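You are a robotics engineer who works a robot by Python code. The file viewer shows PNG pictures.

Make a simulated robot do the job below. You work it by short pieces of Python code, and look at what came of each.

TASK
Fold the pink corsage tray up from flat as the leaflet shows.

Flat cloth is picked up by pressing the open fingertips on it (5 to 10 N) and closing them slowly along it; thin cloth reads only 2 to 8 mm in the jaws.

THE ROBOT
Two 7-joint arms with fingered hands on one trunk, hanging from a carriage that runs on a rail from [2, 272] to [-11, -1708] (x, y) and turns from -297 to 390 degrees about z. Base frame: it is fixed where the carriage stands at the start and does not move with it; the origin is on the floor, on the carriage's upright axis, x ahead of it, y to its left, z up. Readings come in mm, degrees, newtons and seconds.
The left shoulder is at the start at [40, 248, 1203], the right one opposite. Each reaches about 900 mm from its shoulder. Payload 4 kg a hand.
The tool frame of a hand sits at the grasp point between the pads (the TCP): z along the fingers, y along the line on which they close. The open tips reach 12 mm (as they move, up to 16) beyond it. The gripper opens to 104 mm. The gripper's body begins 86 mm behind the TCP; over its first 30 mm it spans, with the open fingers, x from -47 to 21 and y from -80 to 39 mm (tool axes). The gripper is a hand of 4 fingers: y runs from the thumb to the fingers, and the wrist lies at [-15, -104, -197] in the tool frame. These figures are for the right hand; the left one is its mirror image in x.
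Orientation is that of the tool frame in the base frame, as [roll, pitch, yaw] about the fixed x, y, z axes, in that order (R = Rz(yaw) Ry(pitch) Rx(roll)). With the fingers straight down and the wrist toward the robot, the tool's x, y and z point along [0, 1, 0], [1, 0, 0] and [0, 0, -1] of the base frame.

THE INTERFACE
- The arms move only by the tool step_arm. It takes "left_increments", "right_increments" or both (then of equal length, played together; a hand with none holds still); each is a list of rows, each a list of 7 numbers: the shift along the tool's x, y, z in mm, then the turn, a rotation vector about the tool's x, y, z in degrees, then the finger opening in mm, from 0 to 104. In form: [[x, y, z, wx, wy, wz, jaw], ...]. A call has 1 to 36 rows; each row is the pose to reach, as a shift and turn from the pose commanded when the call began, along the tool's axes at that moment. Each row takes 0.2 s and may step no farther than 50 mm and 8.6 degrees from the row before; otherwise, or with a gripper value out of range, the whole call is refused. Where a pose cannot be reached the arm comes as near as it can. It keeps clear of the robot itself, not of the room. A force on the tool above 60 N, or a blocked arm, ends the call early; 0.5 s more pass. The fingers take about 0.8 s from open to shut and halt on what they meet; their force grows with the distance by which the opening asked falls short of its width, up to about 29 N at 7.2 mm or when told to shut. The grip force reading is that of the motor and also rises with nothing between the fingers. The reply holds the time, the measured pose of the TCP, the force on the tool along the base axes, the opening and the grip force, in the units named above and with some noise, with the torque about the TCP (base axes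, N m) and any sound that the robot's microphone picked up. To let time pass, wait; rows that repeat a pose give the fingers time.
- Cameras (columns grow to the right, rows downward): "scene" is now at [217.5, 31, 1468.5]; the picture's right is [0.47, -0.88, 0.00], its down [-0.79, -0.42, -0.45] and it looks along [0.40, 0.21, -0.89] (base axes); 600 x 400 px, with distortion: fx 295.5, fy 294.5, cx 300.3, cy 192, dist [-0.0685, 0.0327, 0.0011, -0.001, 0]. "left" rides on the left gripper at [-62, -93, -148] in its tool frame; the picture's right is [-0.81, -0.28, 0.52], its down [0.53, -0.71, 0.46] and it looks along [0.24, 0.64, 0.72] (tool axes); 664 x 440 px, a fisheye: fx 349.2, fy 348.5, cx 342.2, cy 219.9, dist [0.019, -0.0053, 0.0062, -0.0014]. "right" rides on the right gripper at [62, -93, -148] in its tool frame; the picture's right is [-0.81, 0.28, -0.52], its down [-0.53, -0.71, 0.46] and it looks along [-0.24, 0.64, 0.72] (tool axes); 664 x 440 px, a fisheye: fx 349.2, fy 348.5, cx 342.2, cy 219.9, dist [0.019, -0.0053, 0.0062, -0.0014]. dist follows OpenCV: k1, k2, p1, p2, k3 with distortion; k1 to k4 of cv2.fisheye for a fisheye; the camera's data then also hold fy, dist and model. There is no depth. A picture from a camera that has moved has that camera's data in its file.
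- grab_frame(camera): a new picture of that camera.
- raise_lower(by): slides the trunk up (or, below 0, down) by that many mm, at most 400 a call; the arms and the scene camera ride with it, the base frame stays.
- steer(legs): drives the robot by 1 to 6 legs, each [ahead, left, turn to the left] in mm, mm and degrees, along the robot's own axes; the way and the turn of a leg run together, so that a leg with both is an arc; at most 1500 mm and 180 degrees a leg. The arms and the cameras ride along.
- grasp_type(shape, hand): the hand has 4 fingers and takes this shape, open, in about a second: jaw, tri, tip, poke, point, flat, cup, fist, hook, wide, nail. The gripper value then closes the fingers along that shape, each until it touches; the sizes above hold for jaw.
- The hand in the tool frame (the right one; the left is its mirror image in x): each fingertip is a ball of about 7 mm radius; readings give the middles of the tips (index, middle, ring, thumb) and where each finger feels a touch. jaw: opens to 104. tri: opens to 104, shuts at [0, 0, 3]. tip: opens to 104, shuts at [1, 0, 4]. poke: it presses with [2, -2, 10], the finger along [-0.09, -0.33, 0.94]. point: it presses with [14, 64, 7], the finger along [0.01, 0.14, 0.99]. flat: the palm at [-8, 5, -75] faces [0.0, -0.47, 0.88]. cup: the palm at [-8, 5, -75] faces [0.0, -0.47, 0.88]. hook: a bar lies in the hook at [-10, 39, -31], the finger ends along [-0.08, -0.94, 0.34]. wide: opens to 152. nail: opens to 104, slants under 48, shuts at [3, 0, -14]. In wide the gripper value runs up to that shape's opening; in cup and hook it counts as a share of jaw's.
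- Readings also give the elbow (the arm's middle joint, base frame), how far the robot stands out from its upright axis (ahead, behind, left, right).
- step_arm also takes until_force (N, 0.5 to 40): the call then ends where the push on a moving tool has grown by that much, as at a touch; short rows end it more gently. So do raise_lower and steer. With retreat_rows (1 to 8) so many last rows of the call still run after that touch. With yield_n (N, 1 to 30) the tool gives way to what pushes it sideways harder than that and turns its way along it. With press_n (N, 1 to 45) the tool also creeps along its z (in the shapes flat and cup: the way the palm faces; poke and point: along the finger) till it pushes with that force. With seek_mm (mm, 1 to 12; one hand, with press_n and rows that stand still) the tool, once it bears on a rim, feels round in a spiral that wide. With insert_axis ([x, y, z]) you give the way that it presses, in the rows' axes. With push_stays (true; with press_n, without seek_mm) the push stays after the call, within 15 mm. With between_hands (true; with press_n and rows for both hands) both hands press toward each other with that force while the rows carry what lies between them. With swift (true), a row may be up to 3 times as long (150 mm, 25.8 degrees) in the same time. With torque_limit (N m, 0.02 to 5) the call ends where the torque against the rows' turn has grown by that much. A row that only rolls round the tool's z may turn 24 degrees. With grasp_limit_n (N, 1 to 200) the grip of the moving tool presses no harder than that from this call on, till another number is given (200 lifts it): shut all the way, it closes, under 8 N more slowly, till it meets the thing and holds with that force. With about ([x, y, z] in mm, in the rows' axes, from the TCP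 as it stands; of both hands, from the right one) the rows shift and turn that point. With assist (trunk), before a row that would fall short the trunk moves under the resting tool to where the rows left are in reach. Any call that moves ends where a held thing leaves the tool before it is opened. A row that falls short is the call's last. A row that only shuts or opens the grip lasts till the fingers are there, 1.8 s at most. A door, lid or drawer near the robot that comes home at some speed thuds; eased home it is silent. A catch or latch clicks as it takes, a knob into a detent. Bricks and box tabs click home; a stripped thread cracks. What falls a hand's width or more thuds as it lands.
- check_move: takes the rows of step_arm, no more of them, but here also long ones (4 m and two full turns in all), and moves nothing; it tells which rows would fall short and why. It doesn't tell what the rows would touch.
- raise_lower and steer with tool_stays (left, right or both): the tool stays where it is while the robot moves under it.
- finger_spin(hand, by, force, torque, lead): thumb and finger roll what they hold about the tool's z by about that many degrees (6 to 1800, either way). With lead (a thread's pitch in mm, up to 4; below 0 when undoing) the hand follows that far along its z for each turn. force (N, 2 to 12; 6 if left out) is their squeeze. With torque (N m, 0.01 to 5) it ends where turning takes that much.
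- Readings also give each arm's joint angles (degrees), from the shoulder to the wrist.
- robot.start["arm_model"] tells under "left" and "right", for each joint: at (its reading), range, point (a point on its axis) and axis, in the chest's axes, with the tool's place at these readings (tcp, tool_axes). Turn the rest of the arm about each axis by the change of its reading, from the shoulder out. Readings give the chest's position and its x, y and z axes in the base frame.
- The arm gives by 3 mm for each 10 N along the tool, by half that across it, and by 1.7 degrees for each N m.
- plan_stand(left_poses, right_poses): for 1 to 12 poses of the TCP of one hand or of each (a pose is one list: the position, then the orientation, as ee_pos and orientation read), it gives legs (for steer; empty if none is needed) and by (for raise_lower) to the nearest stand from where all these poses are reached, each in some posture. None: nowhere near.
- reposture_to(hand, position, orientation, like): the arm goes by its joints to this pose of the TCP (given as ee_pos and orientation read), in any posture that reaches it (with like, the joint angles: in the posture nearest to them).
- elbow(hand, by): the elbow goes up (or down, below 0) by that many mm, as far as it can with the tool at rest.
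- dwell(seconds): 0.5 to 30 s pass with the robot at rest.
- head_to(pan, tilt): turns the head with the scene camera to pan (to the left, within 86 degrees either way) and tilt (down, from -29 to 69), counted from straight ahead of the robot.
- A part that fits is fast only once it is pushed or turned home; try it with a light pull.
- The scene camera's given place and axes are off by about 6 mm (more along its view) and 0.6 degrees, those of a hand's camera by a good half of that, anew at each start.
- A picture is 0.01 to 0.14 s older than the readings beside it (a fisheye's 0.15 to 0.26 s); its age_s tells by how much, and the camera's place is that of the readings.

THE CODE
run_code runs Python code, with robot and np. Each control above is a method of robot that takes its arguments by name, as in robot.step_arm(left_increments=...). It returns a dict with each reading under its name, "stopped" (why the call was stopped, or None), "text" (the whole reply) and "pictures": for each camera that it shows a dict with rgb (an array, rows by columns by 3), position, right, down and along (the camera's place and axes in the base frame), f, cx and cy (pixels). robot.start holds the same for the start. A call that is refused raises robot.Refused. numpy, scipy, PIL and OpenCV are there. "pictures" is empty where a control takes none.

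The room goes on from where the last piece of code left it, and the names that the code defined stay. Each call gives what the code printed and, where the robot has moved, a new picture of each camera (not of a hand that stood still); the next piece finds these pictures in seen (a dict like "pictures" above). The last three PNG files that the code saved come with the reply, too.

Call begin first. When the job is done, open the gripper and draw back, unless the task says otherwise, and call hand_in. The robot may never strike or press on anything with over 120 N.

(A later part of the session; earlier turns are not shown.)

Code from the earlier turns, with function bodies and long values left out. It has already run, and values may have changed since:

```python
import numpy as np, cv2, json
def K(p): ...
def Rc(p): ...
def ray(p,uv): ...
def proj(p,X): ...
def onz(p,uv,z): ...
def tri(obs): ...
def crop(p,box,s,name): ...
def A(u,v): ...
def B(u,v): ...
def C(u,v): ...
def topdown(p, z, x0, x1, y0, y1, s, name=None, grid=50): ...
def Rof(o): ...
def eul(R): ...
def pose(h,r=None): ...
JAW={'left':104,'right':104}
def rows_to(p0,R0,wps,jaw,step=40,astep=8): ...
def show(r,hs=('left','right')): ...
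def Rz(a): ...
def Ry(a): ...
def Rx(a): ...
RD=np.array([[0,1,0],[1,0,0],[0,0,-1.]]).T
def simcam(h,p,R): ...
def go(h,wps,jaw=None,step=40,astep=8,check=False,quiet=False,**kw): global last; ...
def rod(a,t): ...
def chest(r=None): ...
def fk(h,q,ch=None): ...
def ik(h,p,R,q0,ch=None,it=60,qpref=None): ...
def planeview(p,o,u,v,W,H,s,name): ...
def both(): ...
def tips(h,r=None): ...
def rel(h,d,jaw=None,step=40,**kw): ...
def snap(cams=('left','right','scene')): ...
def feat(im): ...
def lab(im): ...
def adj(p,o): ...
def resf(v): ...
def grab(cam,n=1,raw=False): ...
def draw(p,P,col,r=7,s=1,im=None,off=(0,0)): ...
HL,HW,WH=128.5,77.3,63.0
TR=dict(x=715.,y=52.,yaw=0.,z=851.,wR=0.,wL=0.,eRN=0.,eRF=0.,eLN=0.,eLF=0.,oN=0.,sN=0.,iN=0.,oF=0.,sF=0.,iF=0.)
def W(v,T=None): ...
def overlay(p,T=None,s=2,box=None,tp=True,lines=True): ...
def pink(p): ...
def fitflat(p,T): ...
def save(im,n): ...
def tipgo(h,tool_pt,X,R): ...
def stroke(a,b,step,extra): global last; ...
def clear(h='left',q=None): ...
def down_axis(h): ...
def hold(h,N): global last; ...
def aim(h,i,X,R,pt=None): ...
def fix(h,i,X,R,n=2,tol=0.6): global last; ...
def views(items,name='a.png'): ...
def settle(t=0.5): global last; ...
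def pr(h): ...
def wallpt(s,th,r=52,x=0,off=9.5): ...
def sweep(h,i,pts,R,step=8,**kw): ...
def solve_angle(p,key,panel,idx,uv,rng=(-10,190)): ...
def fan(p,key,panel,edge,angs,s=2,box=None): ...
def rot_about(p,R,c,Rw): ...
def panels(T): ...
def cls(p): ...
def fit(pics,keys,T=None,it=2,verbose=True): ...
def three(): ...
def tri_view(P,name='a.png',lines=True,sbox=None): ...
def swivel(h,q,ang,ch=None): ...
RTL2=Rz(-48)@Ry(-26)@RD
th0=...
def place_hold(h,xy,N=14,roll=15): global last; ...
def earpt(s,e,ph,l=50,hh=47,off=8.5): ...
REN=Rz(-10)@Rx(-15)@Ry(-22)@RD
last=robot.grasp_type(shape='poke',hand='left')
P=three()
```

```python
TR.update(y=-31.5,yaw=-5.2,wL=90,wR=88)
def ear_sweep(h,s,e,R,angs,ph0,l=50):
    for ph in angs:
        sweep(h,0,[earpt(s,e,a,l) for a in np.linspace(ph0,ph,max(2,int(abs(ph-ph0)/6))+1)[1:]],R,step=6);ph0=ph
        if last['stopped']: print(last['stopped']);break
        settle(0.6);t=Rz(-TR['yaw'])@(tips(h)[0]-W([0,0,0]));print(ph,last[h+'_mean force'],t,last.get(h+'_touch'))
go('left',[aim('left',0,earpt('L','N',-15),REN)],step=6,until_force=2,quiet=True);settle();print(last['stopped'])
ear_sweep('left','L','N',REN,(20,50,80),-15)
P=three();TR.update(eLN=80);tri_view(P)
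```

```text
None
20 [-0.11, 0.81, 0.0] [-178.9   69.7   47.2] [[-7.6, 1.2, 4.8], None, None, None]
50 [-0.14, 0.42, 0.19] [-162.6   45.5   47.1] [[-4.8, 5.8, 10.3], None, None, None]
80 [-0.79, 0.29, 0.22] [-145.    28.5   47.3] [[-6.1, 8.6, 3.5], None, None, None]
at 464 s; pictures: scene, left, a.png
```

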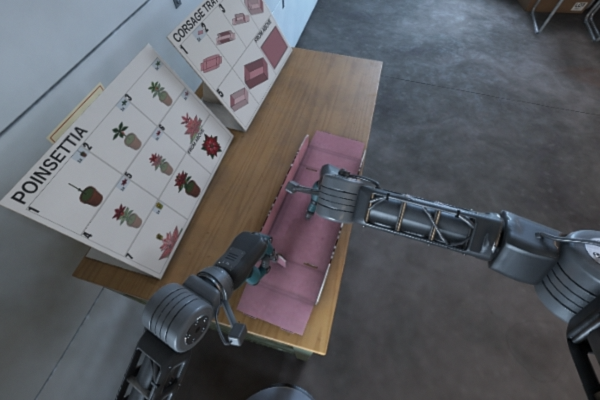

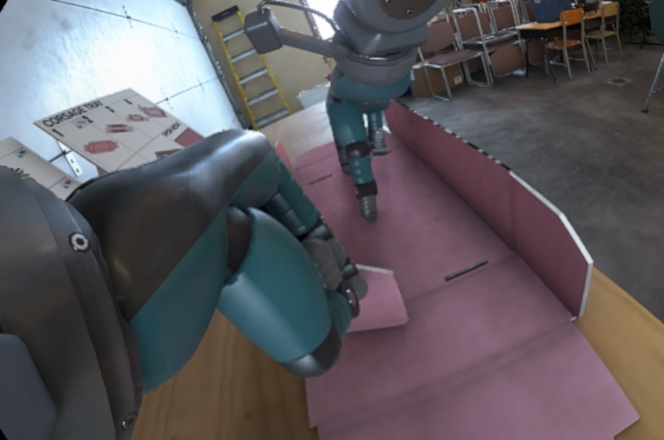

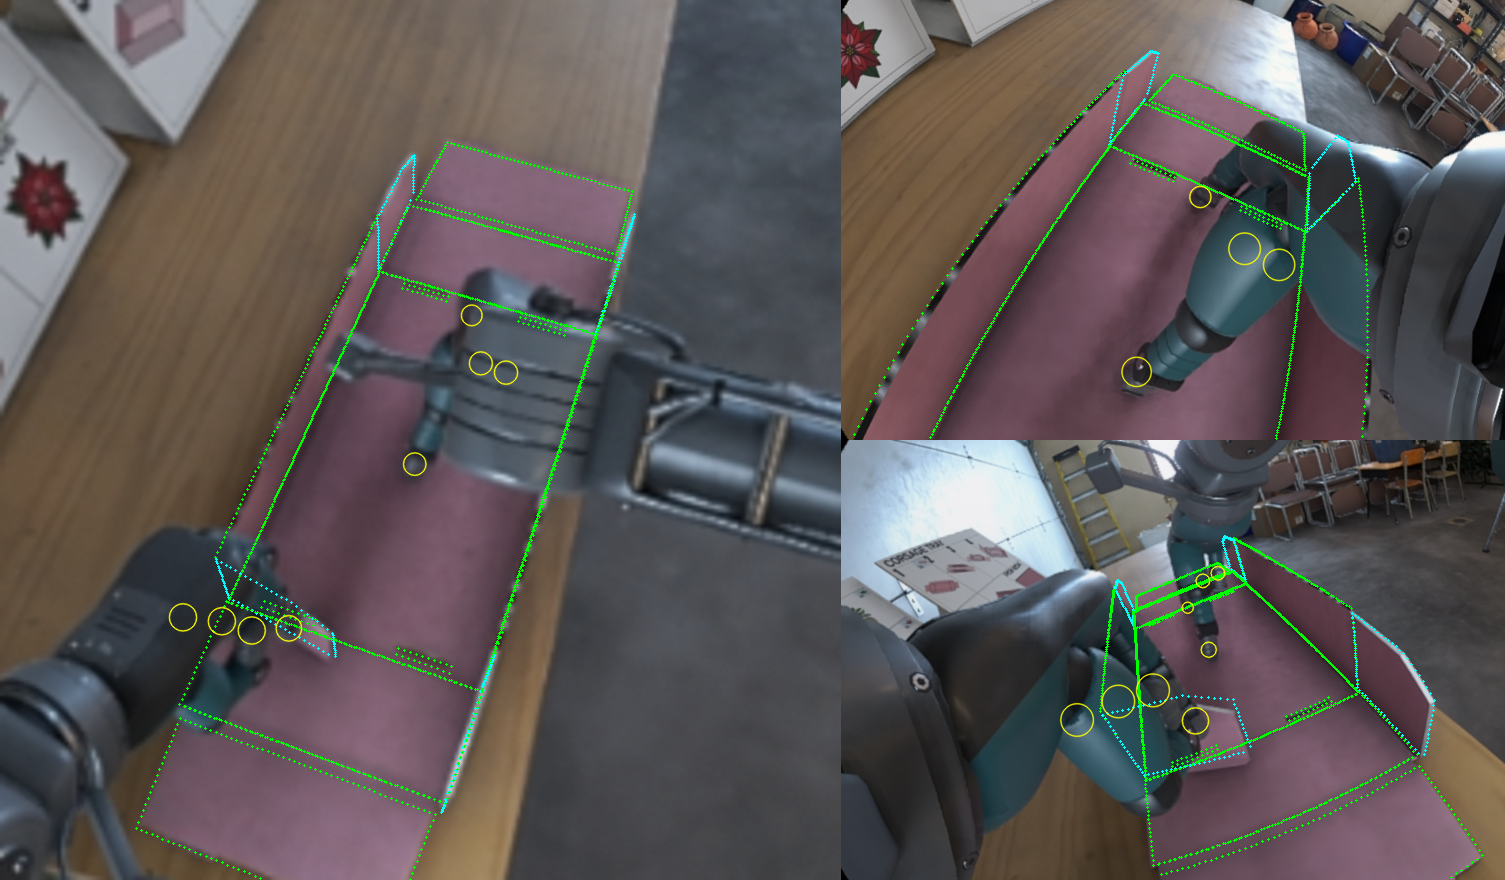

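```python
ear_sweep('left','L','N',REN,(100,122),80)
sweep('left',0,[earpt('L','N',a) for a in (110,100,90,80,70)],REN,step=6);settle();rel('left',[-10,0,40],quiet=True);settle(1)
P=three();TR.update(eLN=90)
save(np.hstack([fan(P[0],'eLN','eLN',(2,3),(70,80,90,100,110),7,(235,215,335,315)),fan(P[2],'eLN','eLN',(2,3),(70,80,90,100,110),2.5,(300,160,600,440))]),'a.png')
```

```text
100 [-0.88, 0.34, -0.04] [-122.7   30.8   48.6] [[2.4, 11.1, 3.9], None, None, None]
122 [-0.75, -0.01, 0.19] [-115.7   28.9   44.9] [[2.7, 3.1, 0.4], None, None, None]
at 476 s; pictures: scene, left, a.png
```

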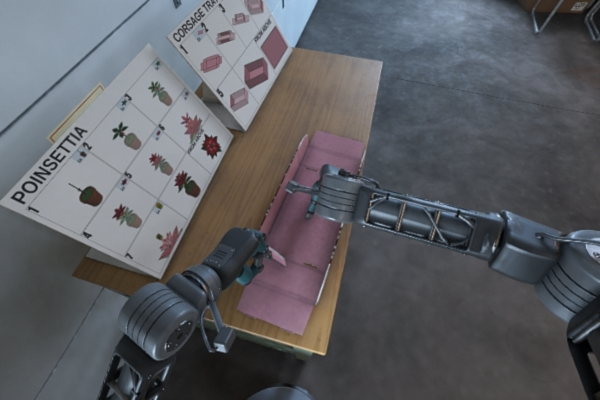

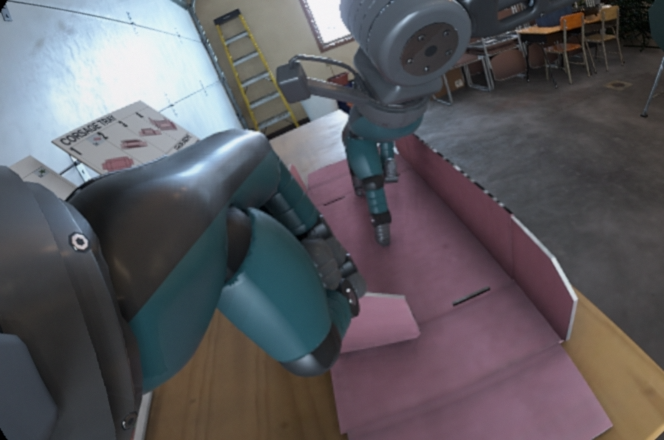

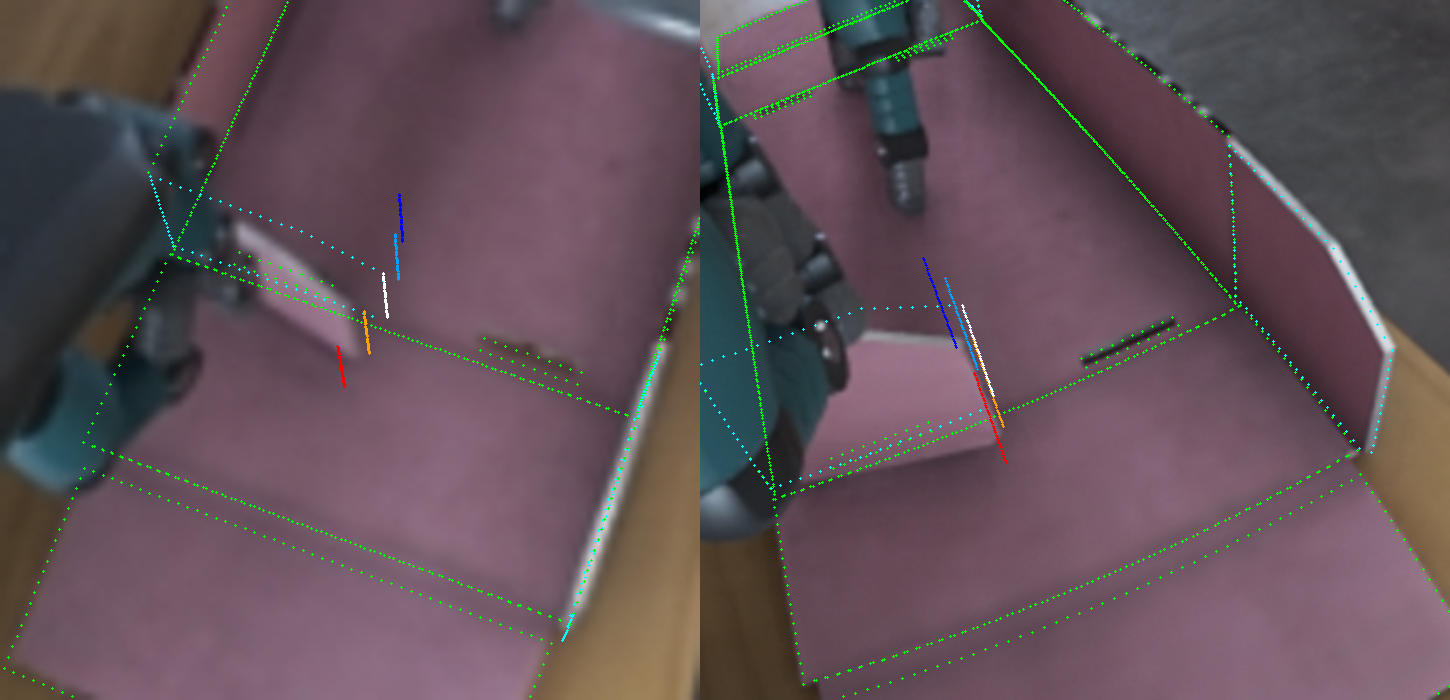

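```python
def loc(X): return Rz(-TR['yaw'])@(np.array(X)-W([0,0,0]))
def ear_angle(h,s,e):
    sy=-1 if s=='R' else 1;sx=-1 if e=='N' else 1
    d=loc(tips(h)[0])-[sx*(HL-2),sy*(HW+1),0];a,b=sx*d[0],-sy*d[1]
    return np.degrees(np.arctan2(b,a)+np.arcsin(8.5/np.hypot(a,b)))
def ear_fold(h,s,e,R,ph0,target,l=50):
    pt=np.array(last[h+'_fingertips'][0])
    X=earpt(s,e,ph0,l)
    go(h,[aim(h,0,X+[0,0,38],R,pt)],quiet=True);settle()
    go(h,[aim(h,0,X,R,pt)],step=6,until_force=2,quiet=True);settle()
    if last['stopped']: print(last['stopped']);return
    go(h,[aim(h,0,earpt(s,e,a,l),R,pt) for a in np.linspace(ph0,target-4,int((target-ph0)/6)+1)[1:]],step=8,quiet=True);settle()
    for k in range(3):
        a=ear_angle(h,s,e);print(round(a,1),last[h+'_mean force'],loc(tips(h)[0]))
        if a>target-2: break
        rel(h,earpt(s,e,target,l)-earpt(s,e,a,l),step=3,quiet=True);settle()
    settle(0.5)
    go(h,[aim(h,0,earpt(s,e,a,l),R,pt) for a in (110,100,90,80,68)],step=8,quiet=True);settle();rel(h,[0,0,45],quiet=True);settle(1)
def ear_view(s,e,cams):
    k='e'+s+e;ims=[]
    for c in cams:
        p=grab(c,2);u=proj(p,panels(TR)[k].mean(0))[0].astype(int);w=50 if c=='scene' else 130
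        ims.append(fan(p,k,k,(2,3),(70,80,90,100,110),350/w,(u[0]-w,u[1]-w,u[0]+w,u[1]+w))[:698,:698])
    save(np.hstack(ims),'a.png')
ear_fold('left','L','N',REN,60,122)
ear_view('L','N',('scene','left'))
```

```text
115.1 [-0.32, 0.17, -0.21] [-112.9   29.2   46.3]
128.9 [-0.69, -0.22, -0.17] [-100.7   32.9   45. ]
at 495 s; pictures: scene, left, a.png
```

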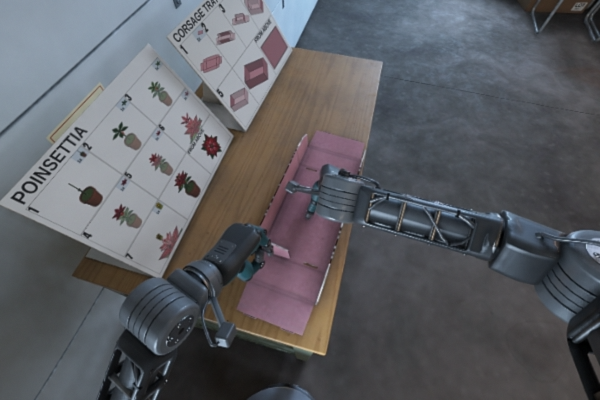

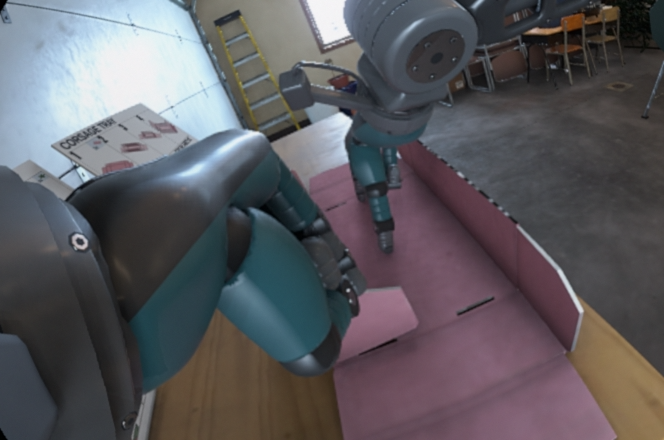

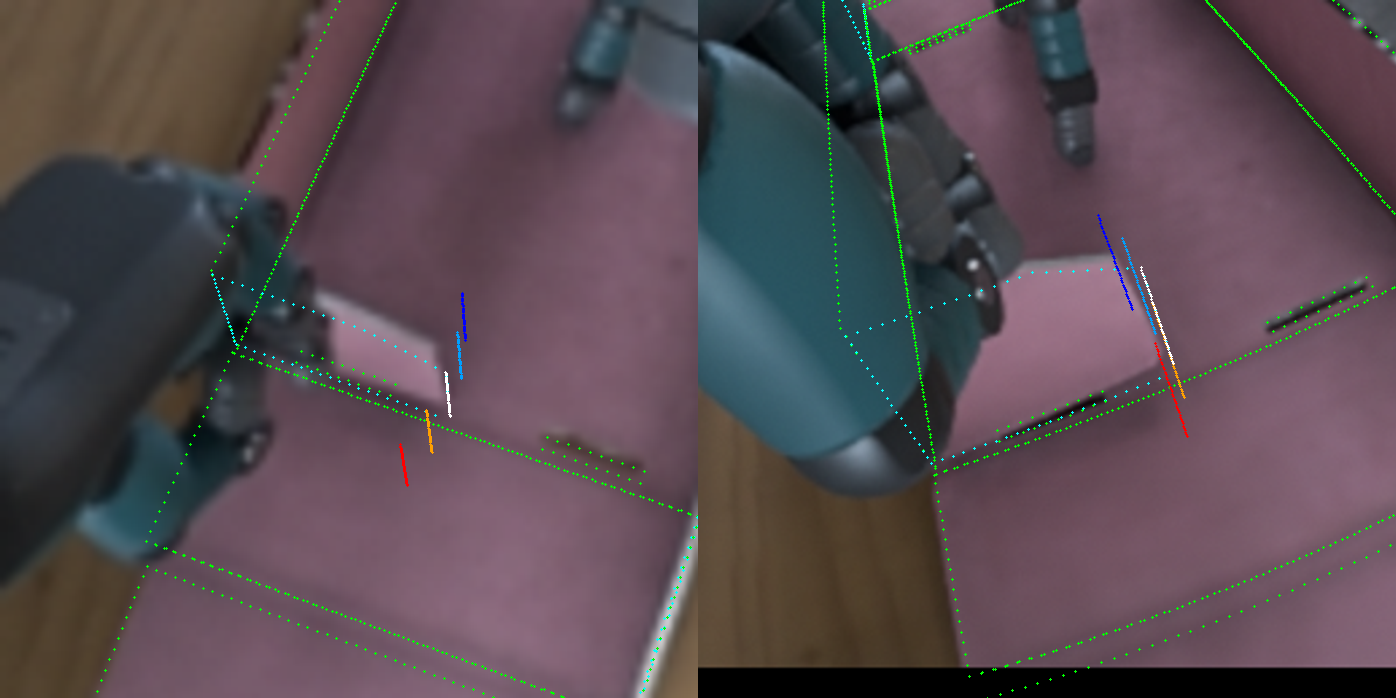

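```python
TR['eLN']=94
go('left',[([420,110,1000],REN)],quiet=True)
rel('right',[0,0,14],quiet=True);settle()
place_hold('right',(-38,0),N=12)
REF=Rz(-28)@Rx(-15)@Ry(-6)@RD
go('left',[aim('left',0,earpt('L','F',-18)+[0,0,45],REF)],step=25,quiet=True);settle();print(last['stopped'],clear(),last['left_joint angles'])
P=three();fit(P,['x','y','yaw']);tri_view(P)
```

```text
right TCP [505.9, -28.0, 862.0] meanF [-0.76, -1.19, 13.71] w 89.2 touch [[-4.3, 58.4, 7.9], None, None, [-5.3, -66.3, 7.7]]
   idx [560.  -31.3 858.4] th [446.2 -22.5 860.1] [0.7, 54.2, 4.2] [-0.5, -60.0, 1.5]
None 190 [72.5, -3.7, -25.3, 20.6, 58.5, -61.6, -33.4]
{'x': 544.1, 'y': -28.8, 'yaw': -5.1}
at 513 s; pictures: scene, right, left, a.png
```

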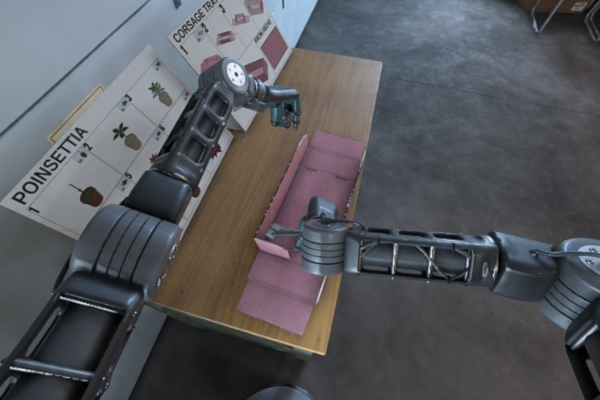

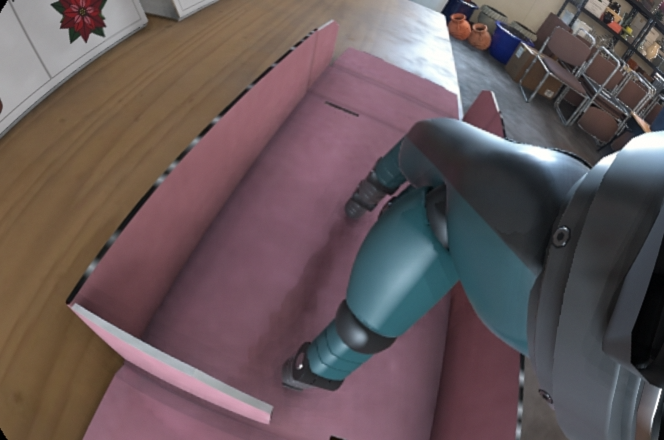

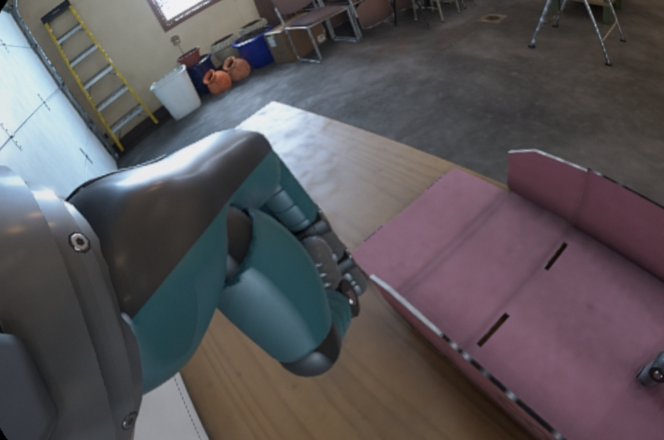

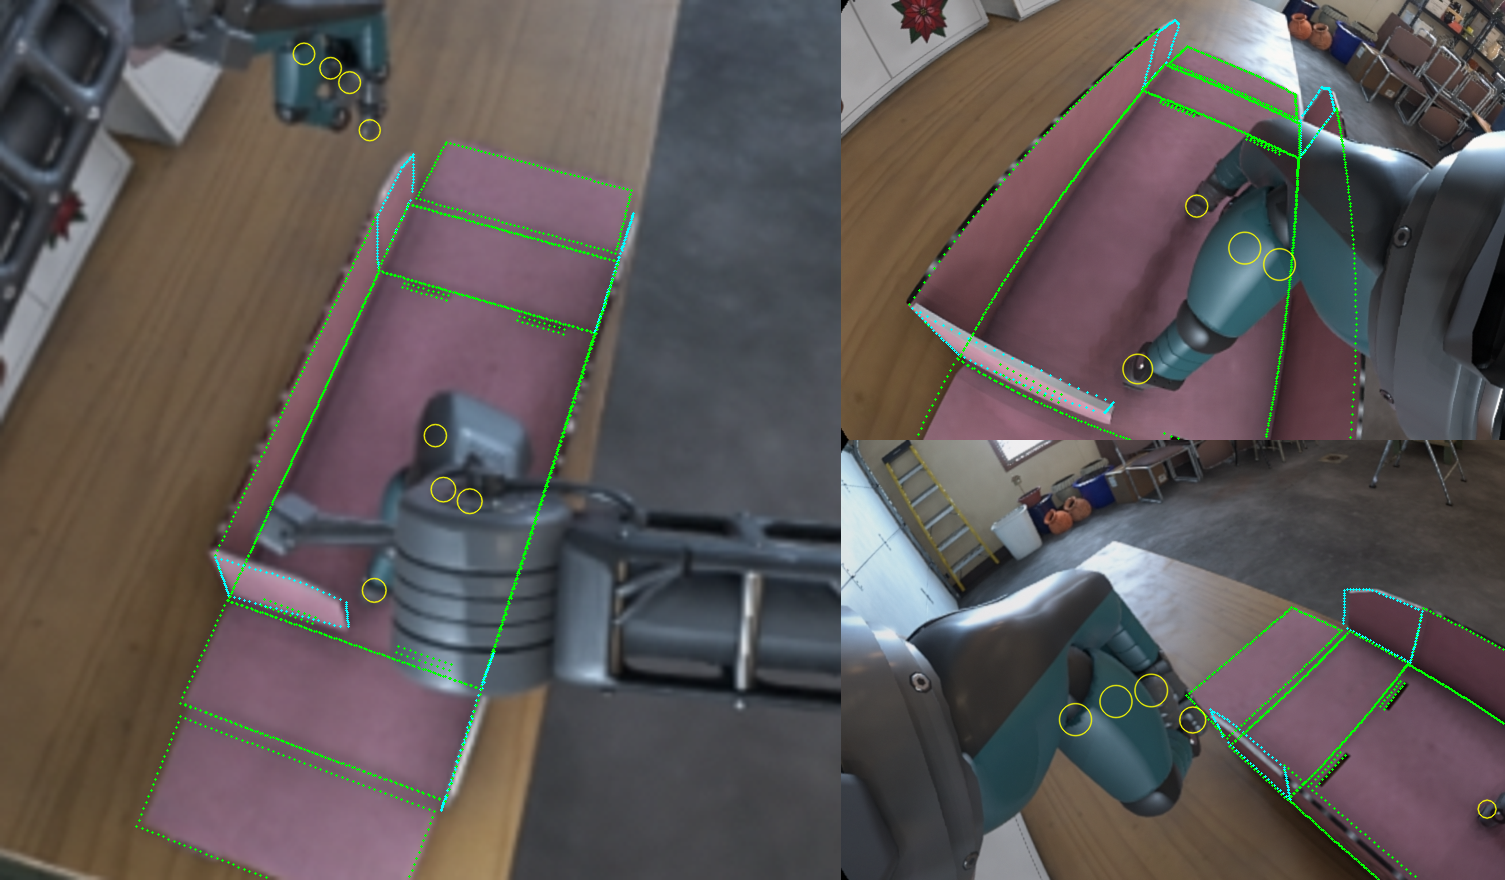

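```python
TR.update(y=-29.8,wL=88,wR=86)
REF=Rz(-28)@Rx(-15)@Ry(-12)@RD
ear_fold('left','L','F',REF,-18,120)
TR['eLF']=90
ear_view('L','F',('scene','right','left'))
```

```text
124.4 [1.22, -0.45, -0.07] [105.5  32.5  50.5]
at 532 s; pictures: scene, left
```

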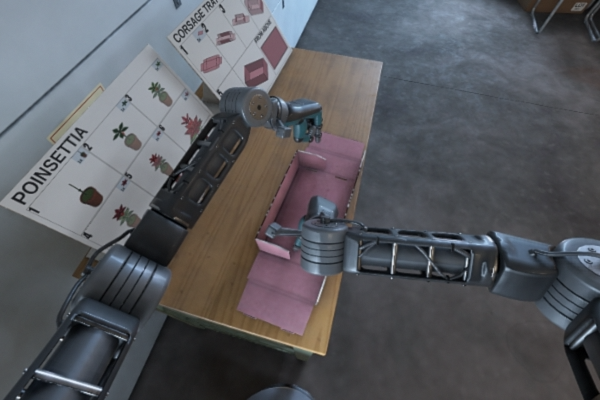

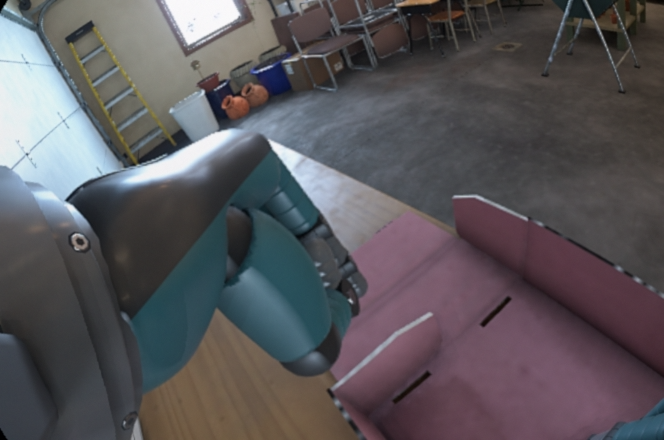

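```python
ear_view('L','F',('right','left'))
go('left',[([600,110,1000],Rz(-15)@RD)],quiet=True)
last=robot.grasp_type(shape='tip',hand='left');JAW['left']=104
rel('right',[0,0,14],quiet=True);rel('right',[0,-10,80],quiet=True)
go('right',[([520,-220,980],Rz(15)@Rx(15)@RD)],quiet=True)
last=robot.grasp_type(shape='poke',hand='right');JAW['right']=104
go('left',[(W([-36,0,110]),Rz(-5)@Rx(-15)@RD)],quiet=True);settle()
P=three();fit(P,['x','y','yaw']);tri_view(P,'b.png')
```

```text
{'x': 544.6, 'y': -31.0, 'yaw': -5.2}
at 546 s; pictures: scene, right, left, a.png, b.png
```

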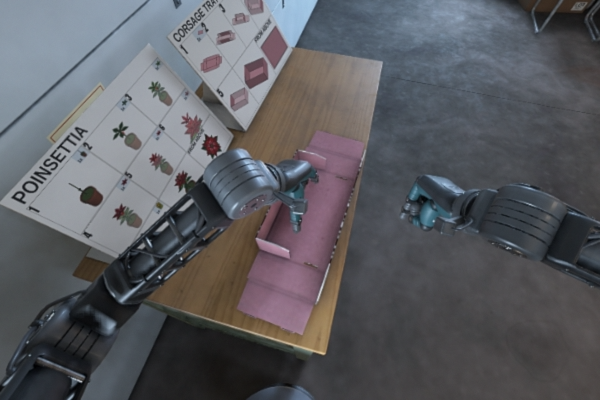

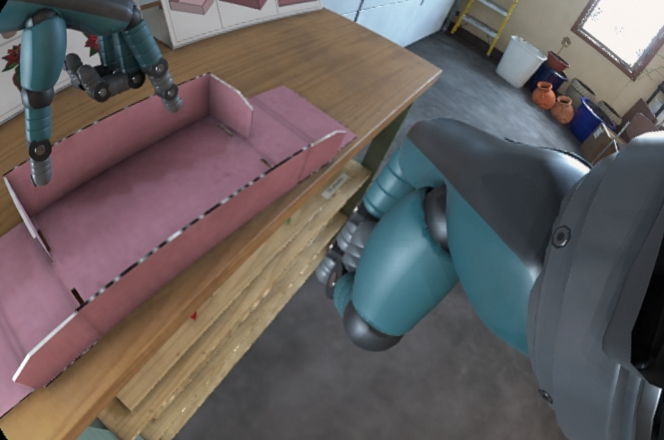

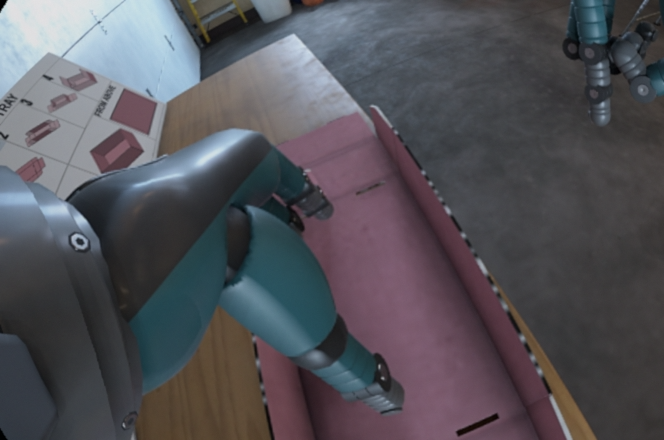

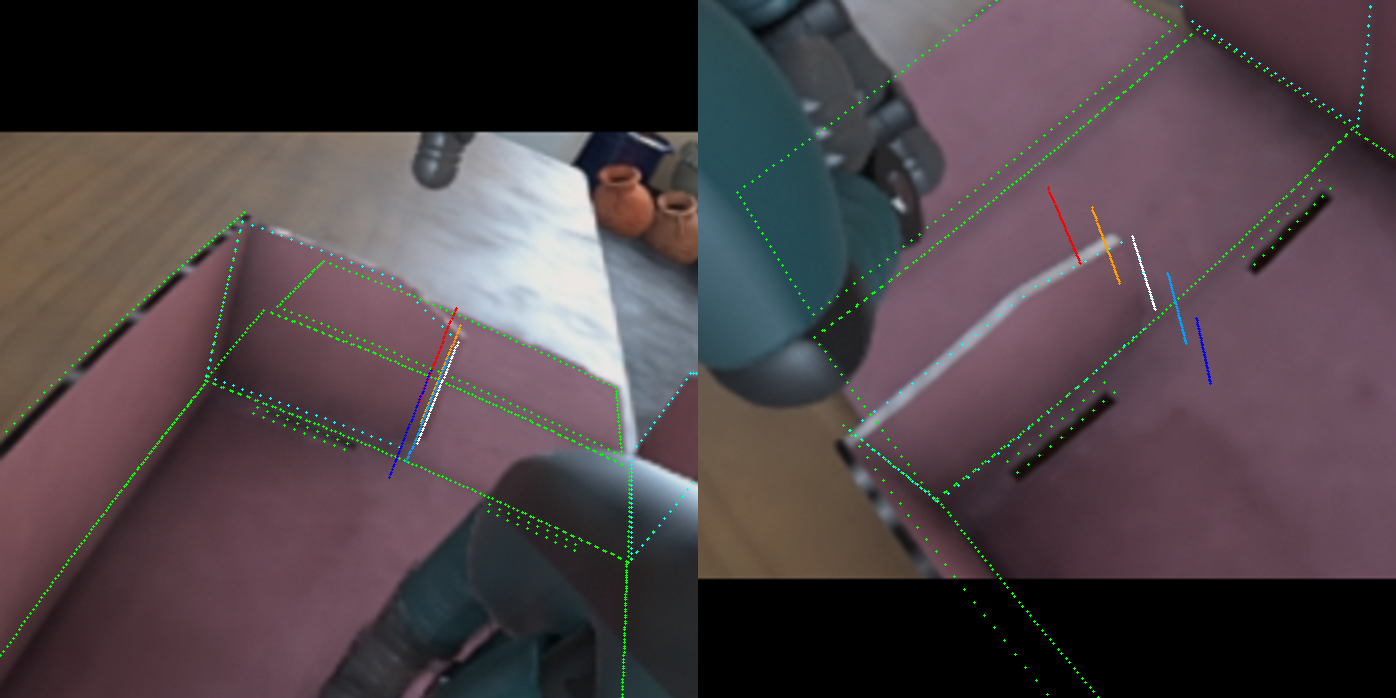

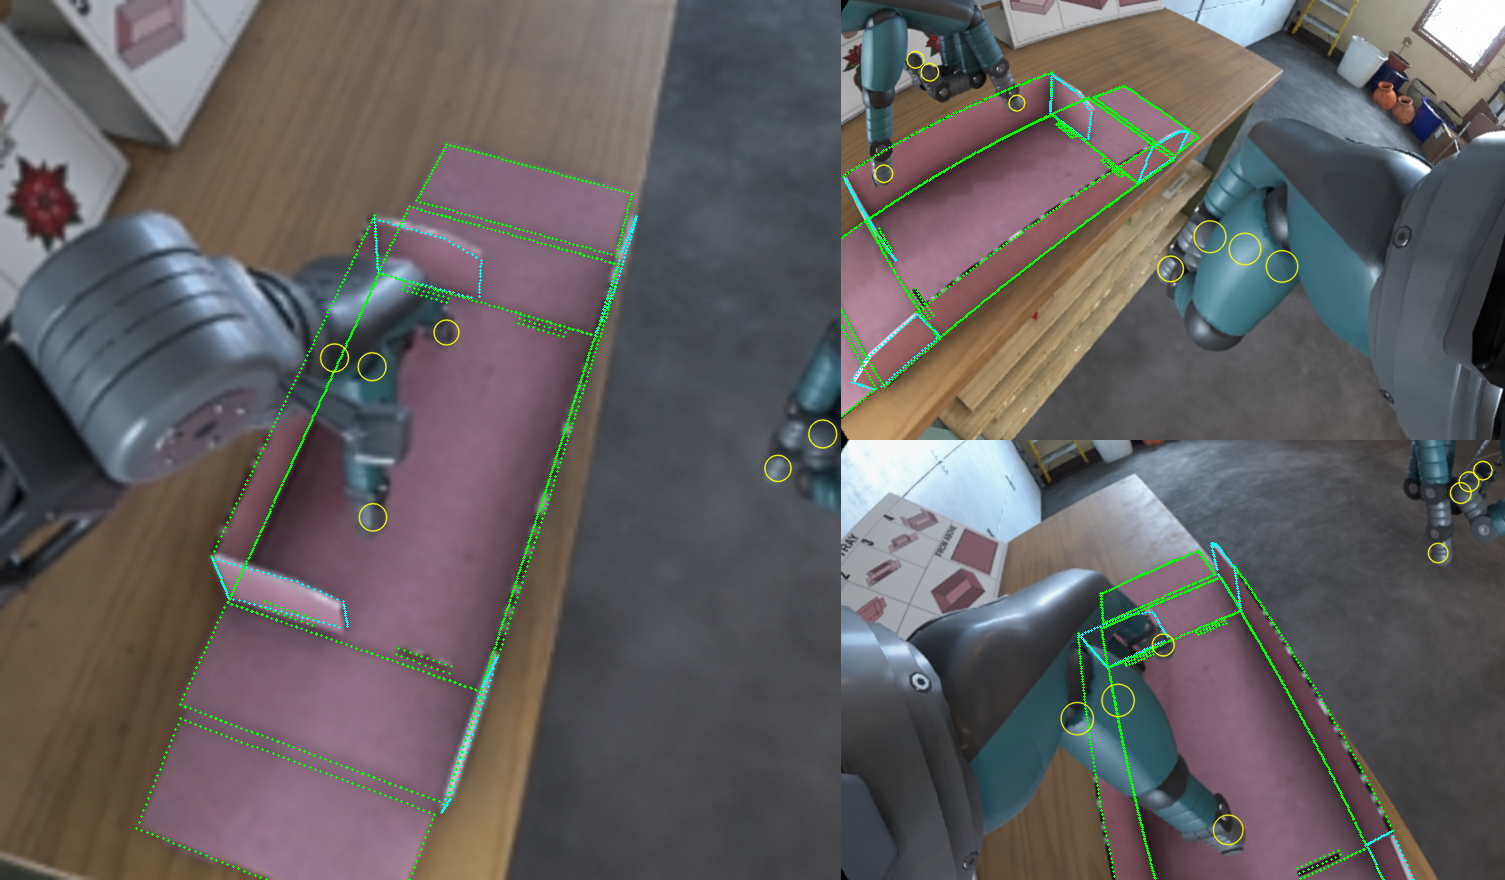

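```python
TR['eLF']=88
place_hold('left',(-34,6),N=15)
def wall_angle(h,i,s,off=8.5):
    sy=-1 if s=='R' else 1;d=loc(tips(h)[i]);a,b=sy*d[1]-HW,d[2]
    return np.degrees(np.arctan2(b,a)+np.arcsin(off/np.hypot(a,b)))
RW=Rz(-5)@Rx(48)@Ry(-15)@RD
pt=np.array(last['right_fingertips'][0])
go('right',[aim('right',0,wallpt('R',70,r=50,x=-25)+[0,-15,10],RW,pt),aim('right',0,wallpt('R',72,r=50,x=-25),RW,pt)],step=20,quiet=True);settle()
go('right',[aim('right',0,wallpt('R',a,r=50,x=-25,off=8.5),RW,pt) for a in np.arange(78,109,5)],step=4,quiet=True);settle()
for k in range(5):
    a=wall_angle('right',0,'R');print(round(a,1),last['right_mean force'],loc(tips('right')[0]),last.get('right_touch'))
    if a>116.5: break
    rel('right',wallpt('R',min(a+6,119),r=50)-wallpt('R',a,r=50),step=2,quiet=True);settle()
P=three();TR['wR']=a;tri_view(P)
rel('right',[0,-40,4],step=5,quiet=True);settle(2)
TR['wR']=90
save(np.hstack([fan(grab('right',2),'wR','wR',(2,3),(80,85,90,95,100),2.,(0,0,340,440)),fan(grab('left',2),'wR','wR',(2,3),(80,85,90,95,100),2.,(310,0,664,440))]),'b.png')
```

```text
left TCP [511.7, -21.4, 860.4] meanF [0.18, 0.32, 15.68] w 88.0 touch [[4.3, 59.1, 8.2], None, None, [5.1, -66.3, 6.6]]
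   idx [565.2 -27.1 858.5] th [451.7 -17.5 859.3] [-0.3, 53.8, 2.6] [-1.2, -60.1, 0.8]
106.4 [-0.86, -1.75, 1.42] [-25.1 -71.5  49.6] [[5.2, 4.1, 11.0], None, None, None]
113.4 [-0.27, -2.52, 0.58] [-24.3 -65.5  48.8] [[4.9, 4.3, 11.7], None, None, None]
117.6 [0.67, -3.4, 1.19] [-28.  -60.6  50.2] [[5.6, 0.2, 9.8], None, None, None]
at 573 s; pictures: scene, right, left, a.png, b.png
```

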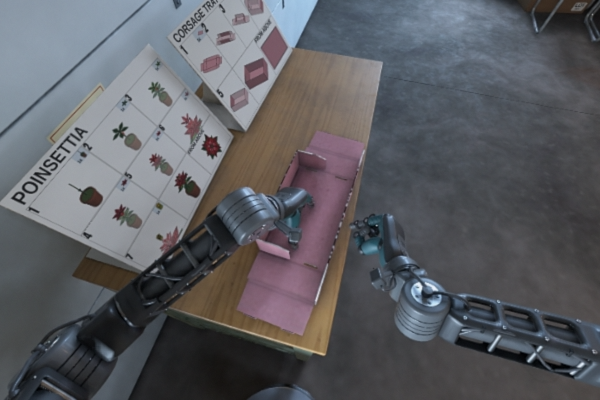

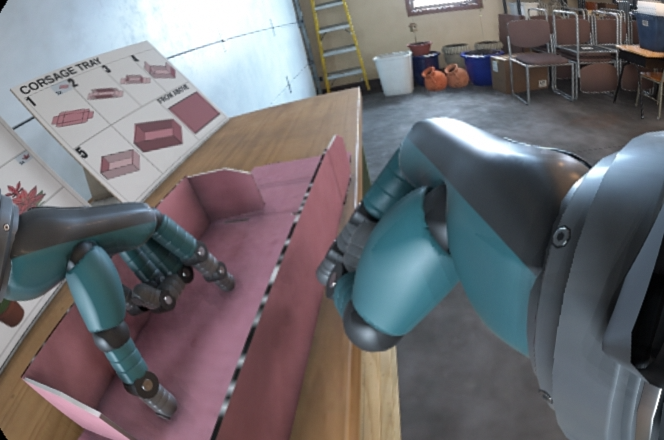

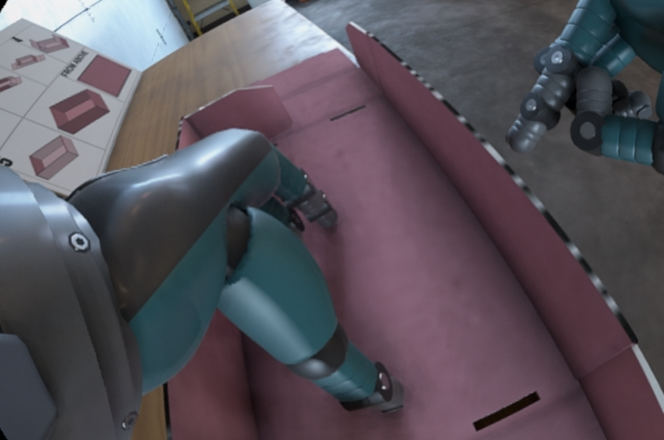

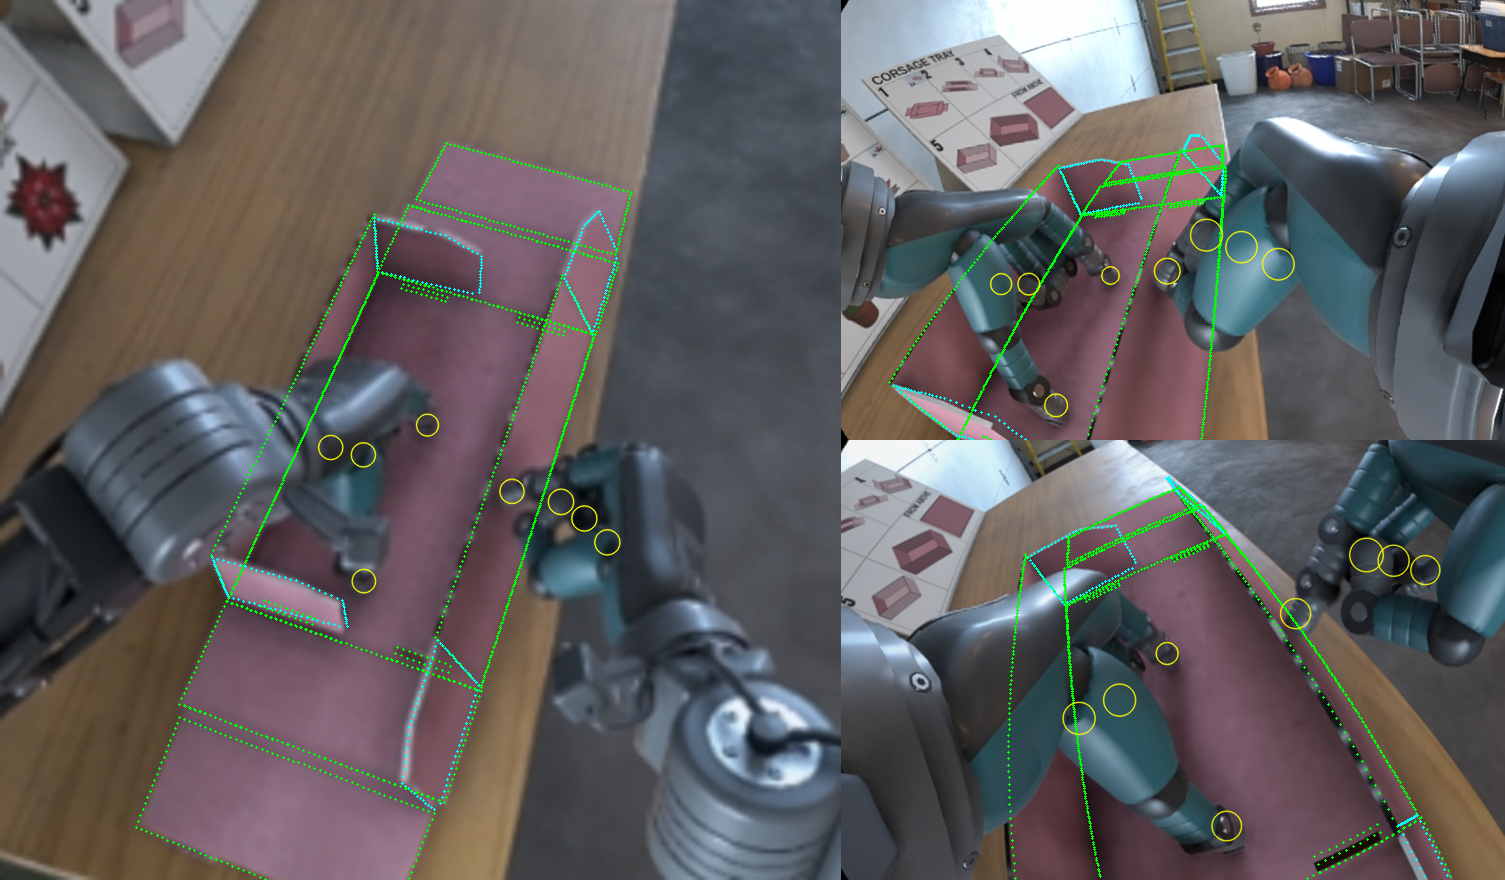

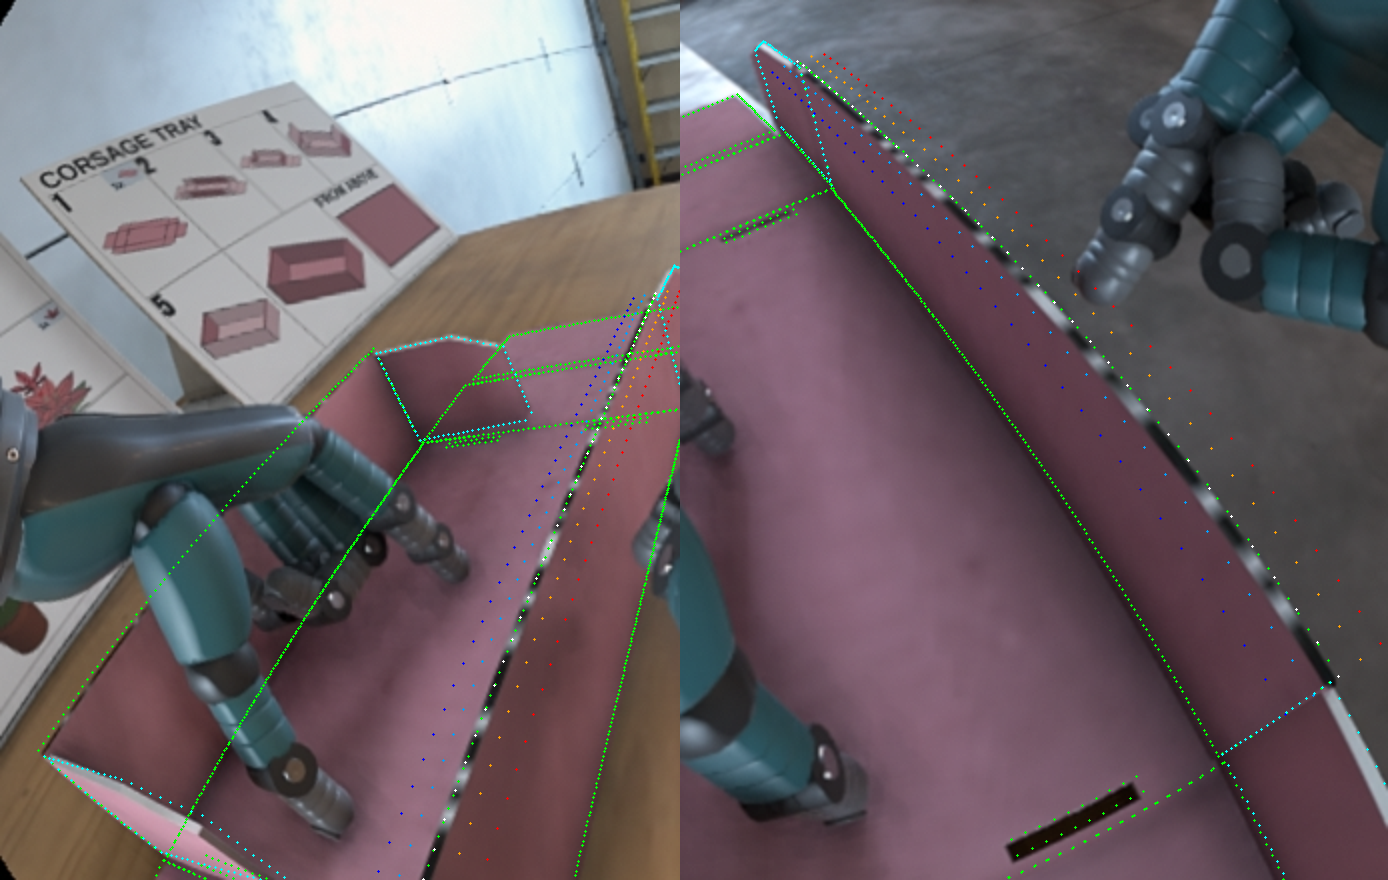

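```python
TR['wR']=90.5
RRF=Rz(20)@Rx(15)@Ry(-10)@RD
p,R=pose('right')
go('right',[(p+[0,-15,50],R),aim('right',0,earpt('R','F',-20)+[0,0,50],RRF)],step=25,quiet=True);settle()
ear_fold('right','R','F',RRF,-20,120)
TR['eRF']=90
ear_view('R','F',('right','left'))
```

```text
117.6 [0.87, 0.57, 0.02] [110.9 -30.3  48. ]
118.0 [0.88, -0.31, -0.35] [111.2 -31.4  47.3]
at 597 s; pictures: scene, right, a.png
```

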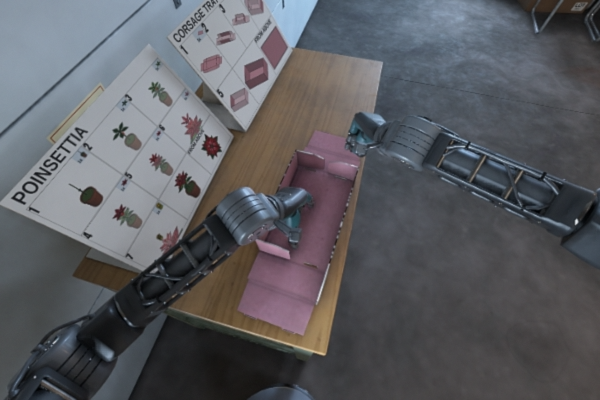

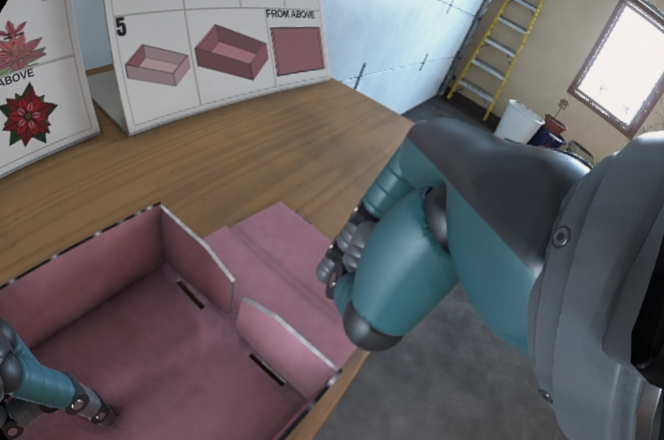

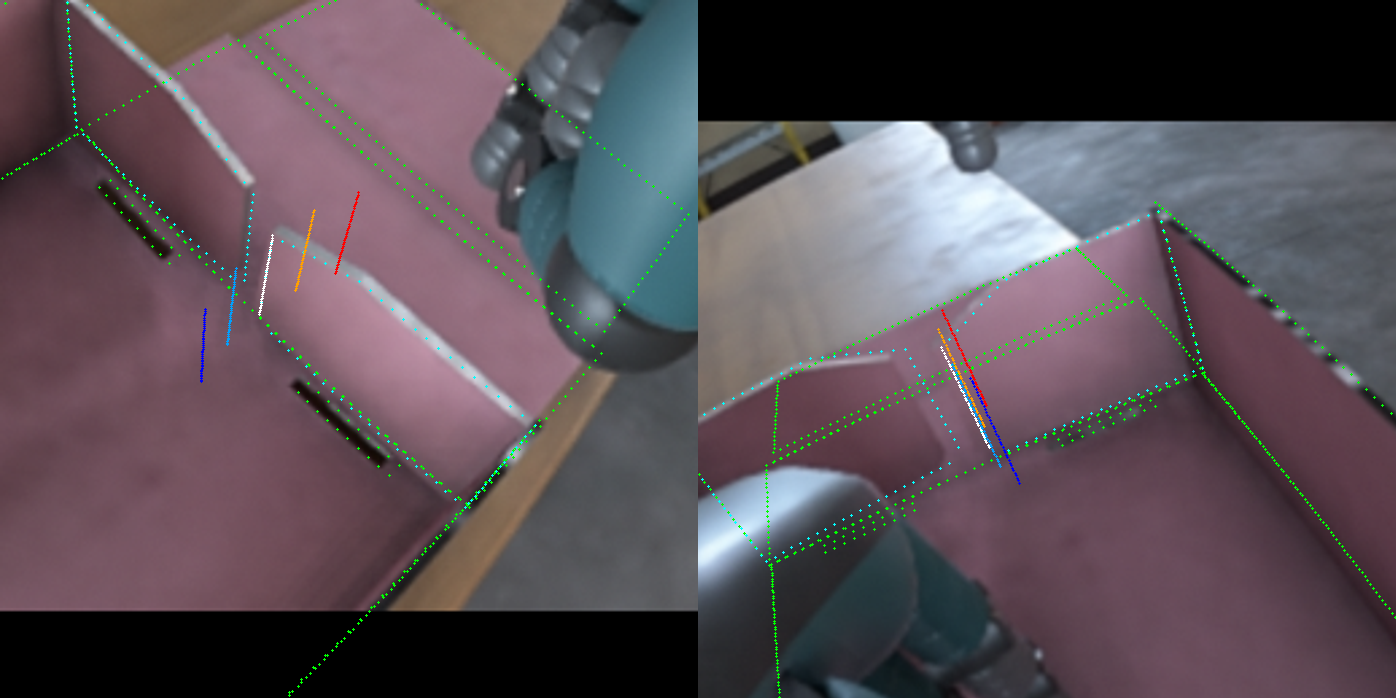

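```python
TR['eRF']=88
RRN=Rz(20)@Rx(10)@Ry(-20)@RD
go('right',[([600,-220,980],RRF)],quiet=True)
rel('left',[0,0,14],quiet=True);settle()
place_hold('left',(40,4),N=12)
go('right',[aim('right',0,earpt('R','N',-20)+[0,0,45],RRN)],check=True)
go('right',[aim('right',0,earpt('R','N',-20)+[0,0,45],RRN)],step=25,quiet=True);settle();print(last['stopped'],last['right_joint angles'])
P=three();fit(P,['x','y','yaw']);tri_view(P)
```

```text
left TCP [585.9, -30.6, 860.7] meanF [-3.15, 0.87, 12.6] w 95.9 touch [[0.5, 58.6, 6.8], None, None, [5.6, -66.8, 6.6]]
   idx [644.5 -36.9 858.7] th [524.8 -24.3 860.8] [-0.2, 58.9, 1.9] [0.5, -61.4, 0.0]
right hand would fall short: row 5, 6, 7 (row 5: joint 4 at its end (1 is at the shoulder); short by 11.0 mm and 1.0 degrees; the last pose is in reach with the trunk moved by 100.0 mm; with assist the robot looks for a place from which the rows are in reach)
right fingertips at the last pose, as now bent (base frame): [[368.0, -117.0, 943.0], [355.0, -143.0, 986.0], [354.0, -161.0, 989.0], [352.0, -127.0, 983.0]]
None [72.6, 61.8, -94.3, 144.0, 15.5, -70.6, 96.1]
{'x': 544.4, 'y': -30.4, 'yaw': -4.4}
at 612 s; pictures: scene, right, left, a.png
```

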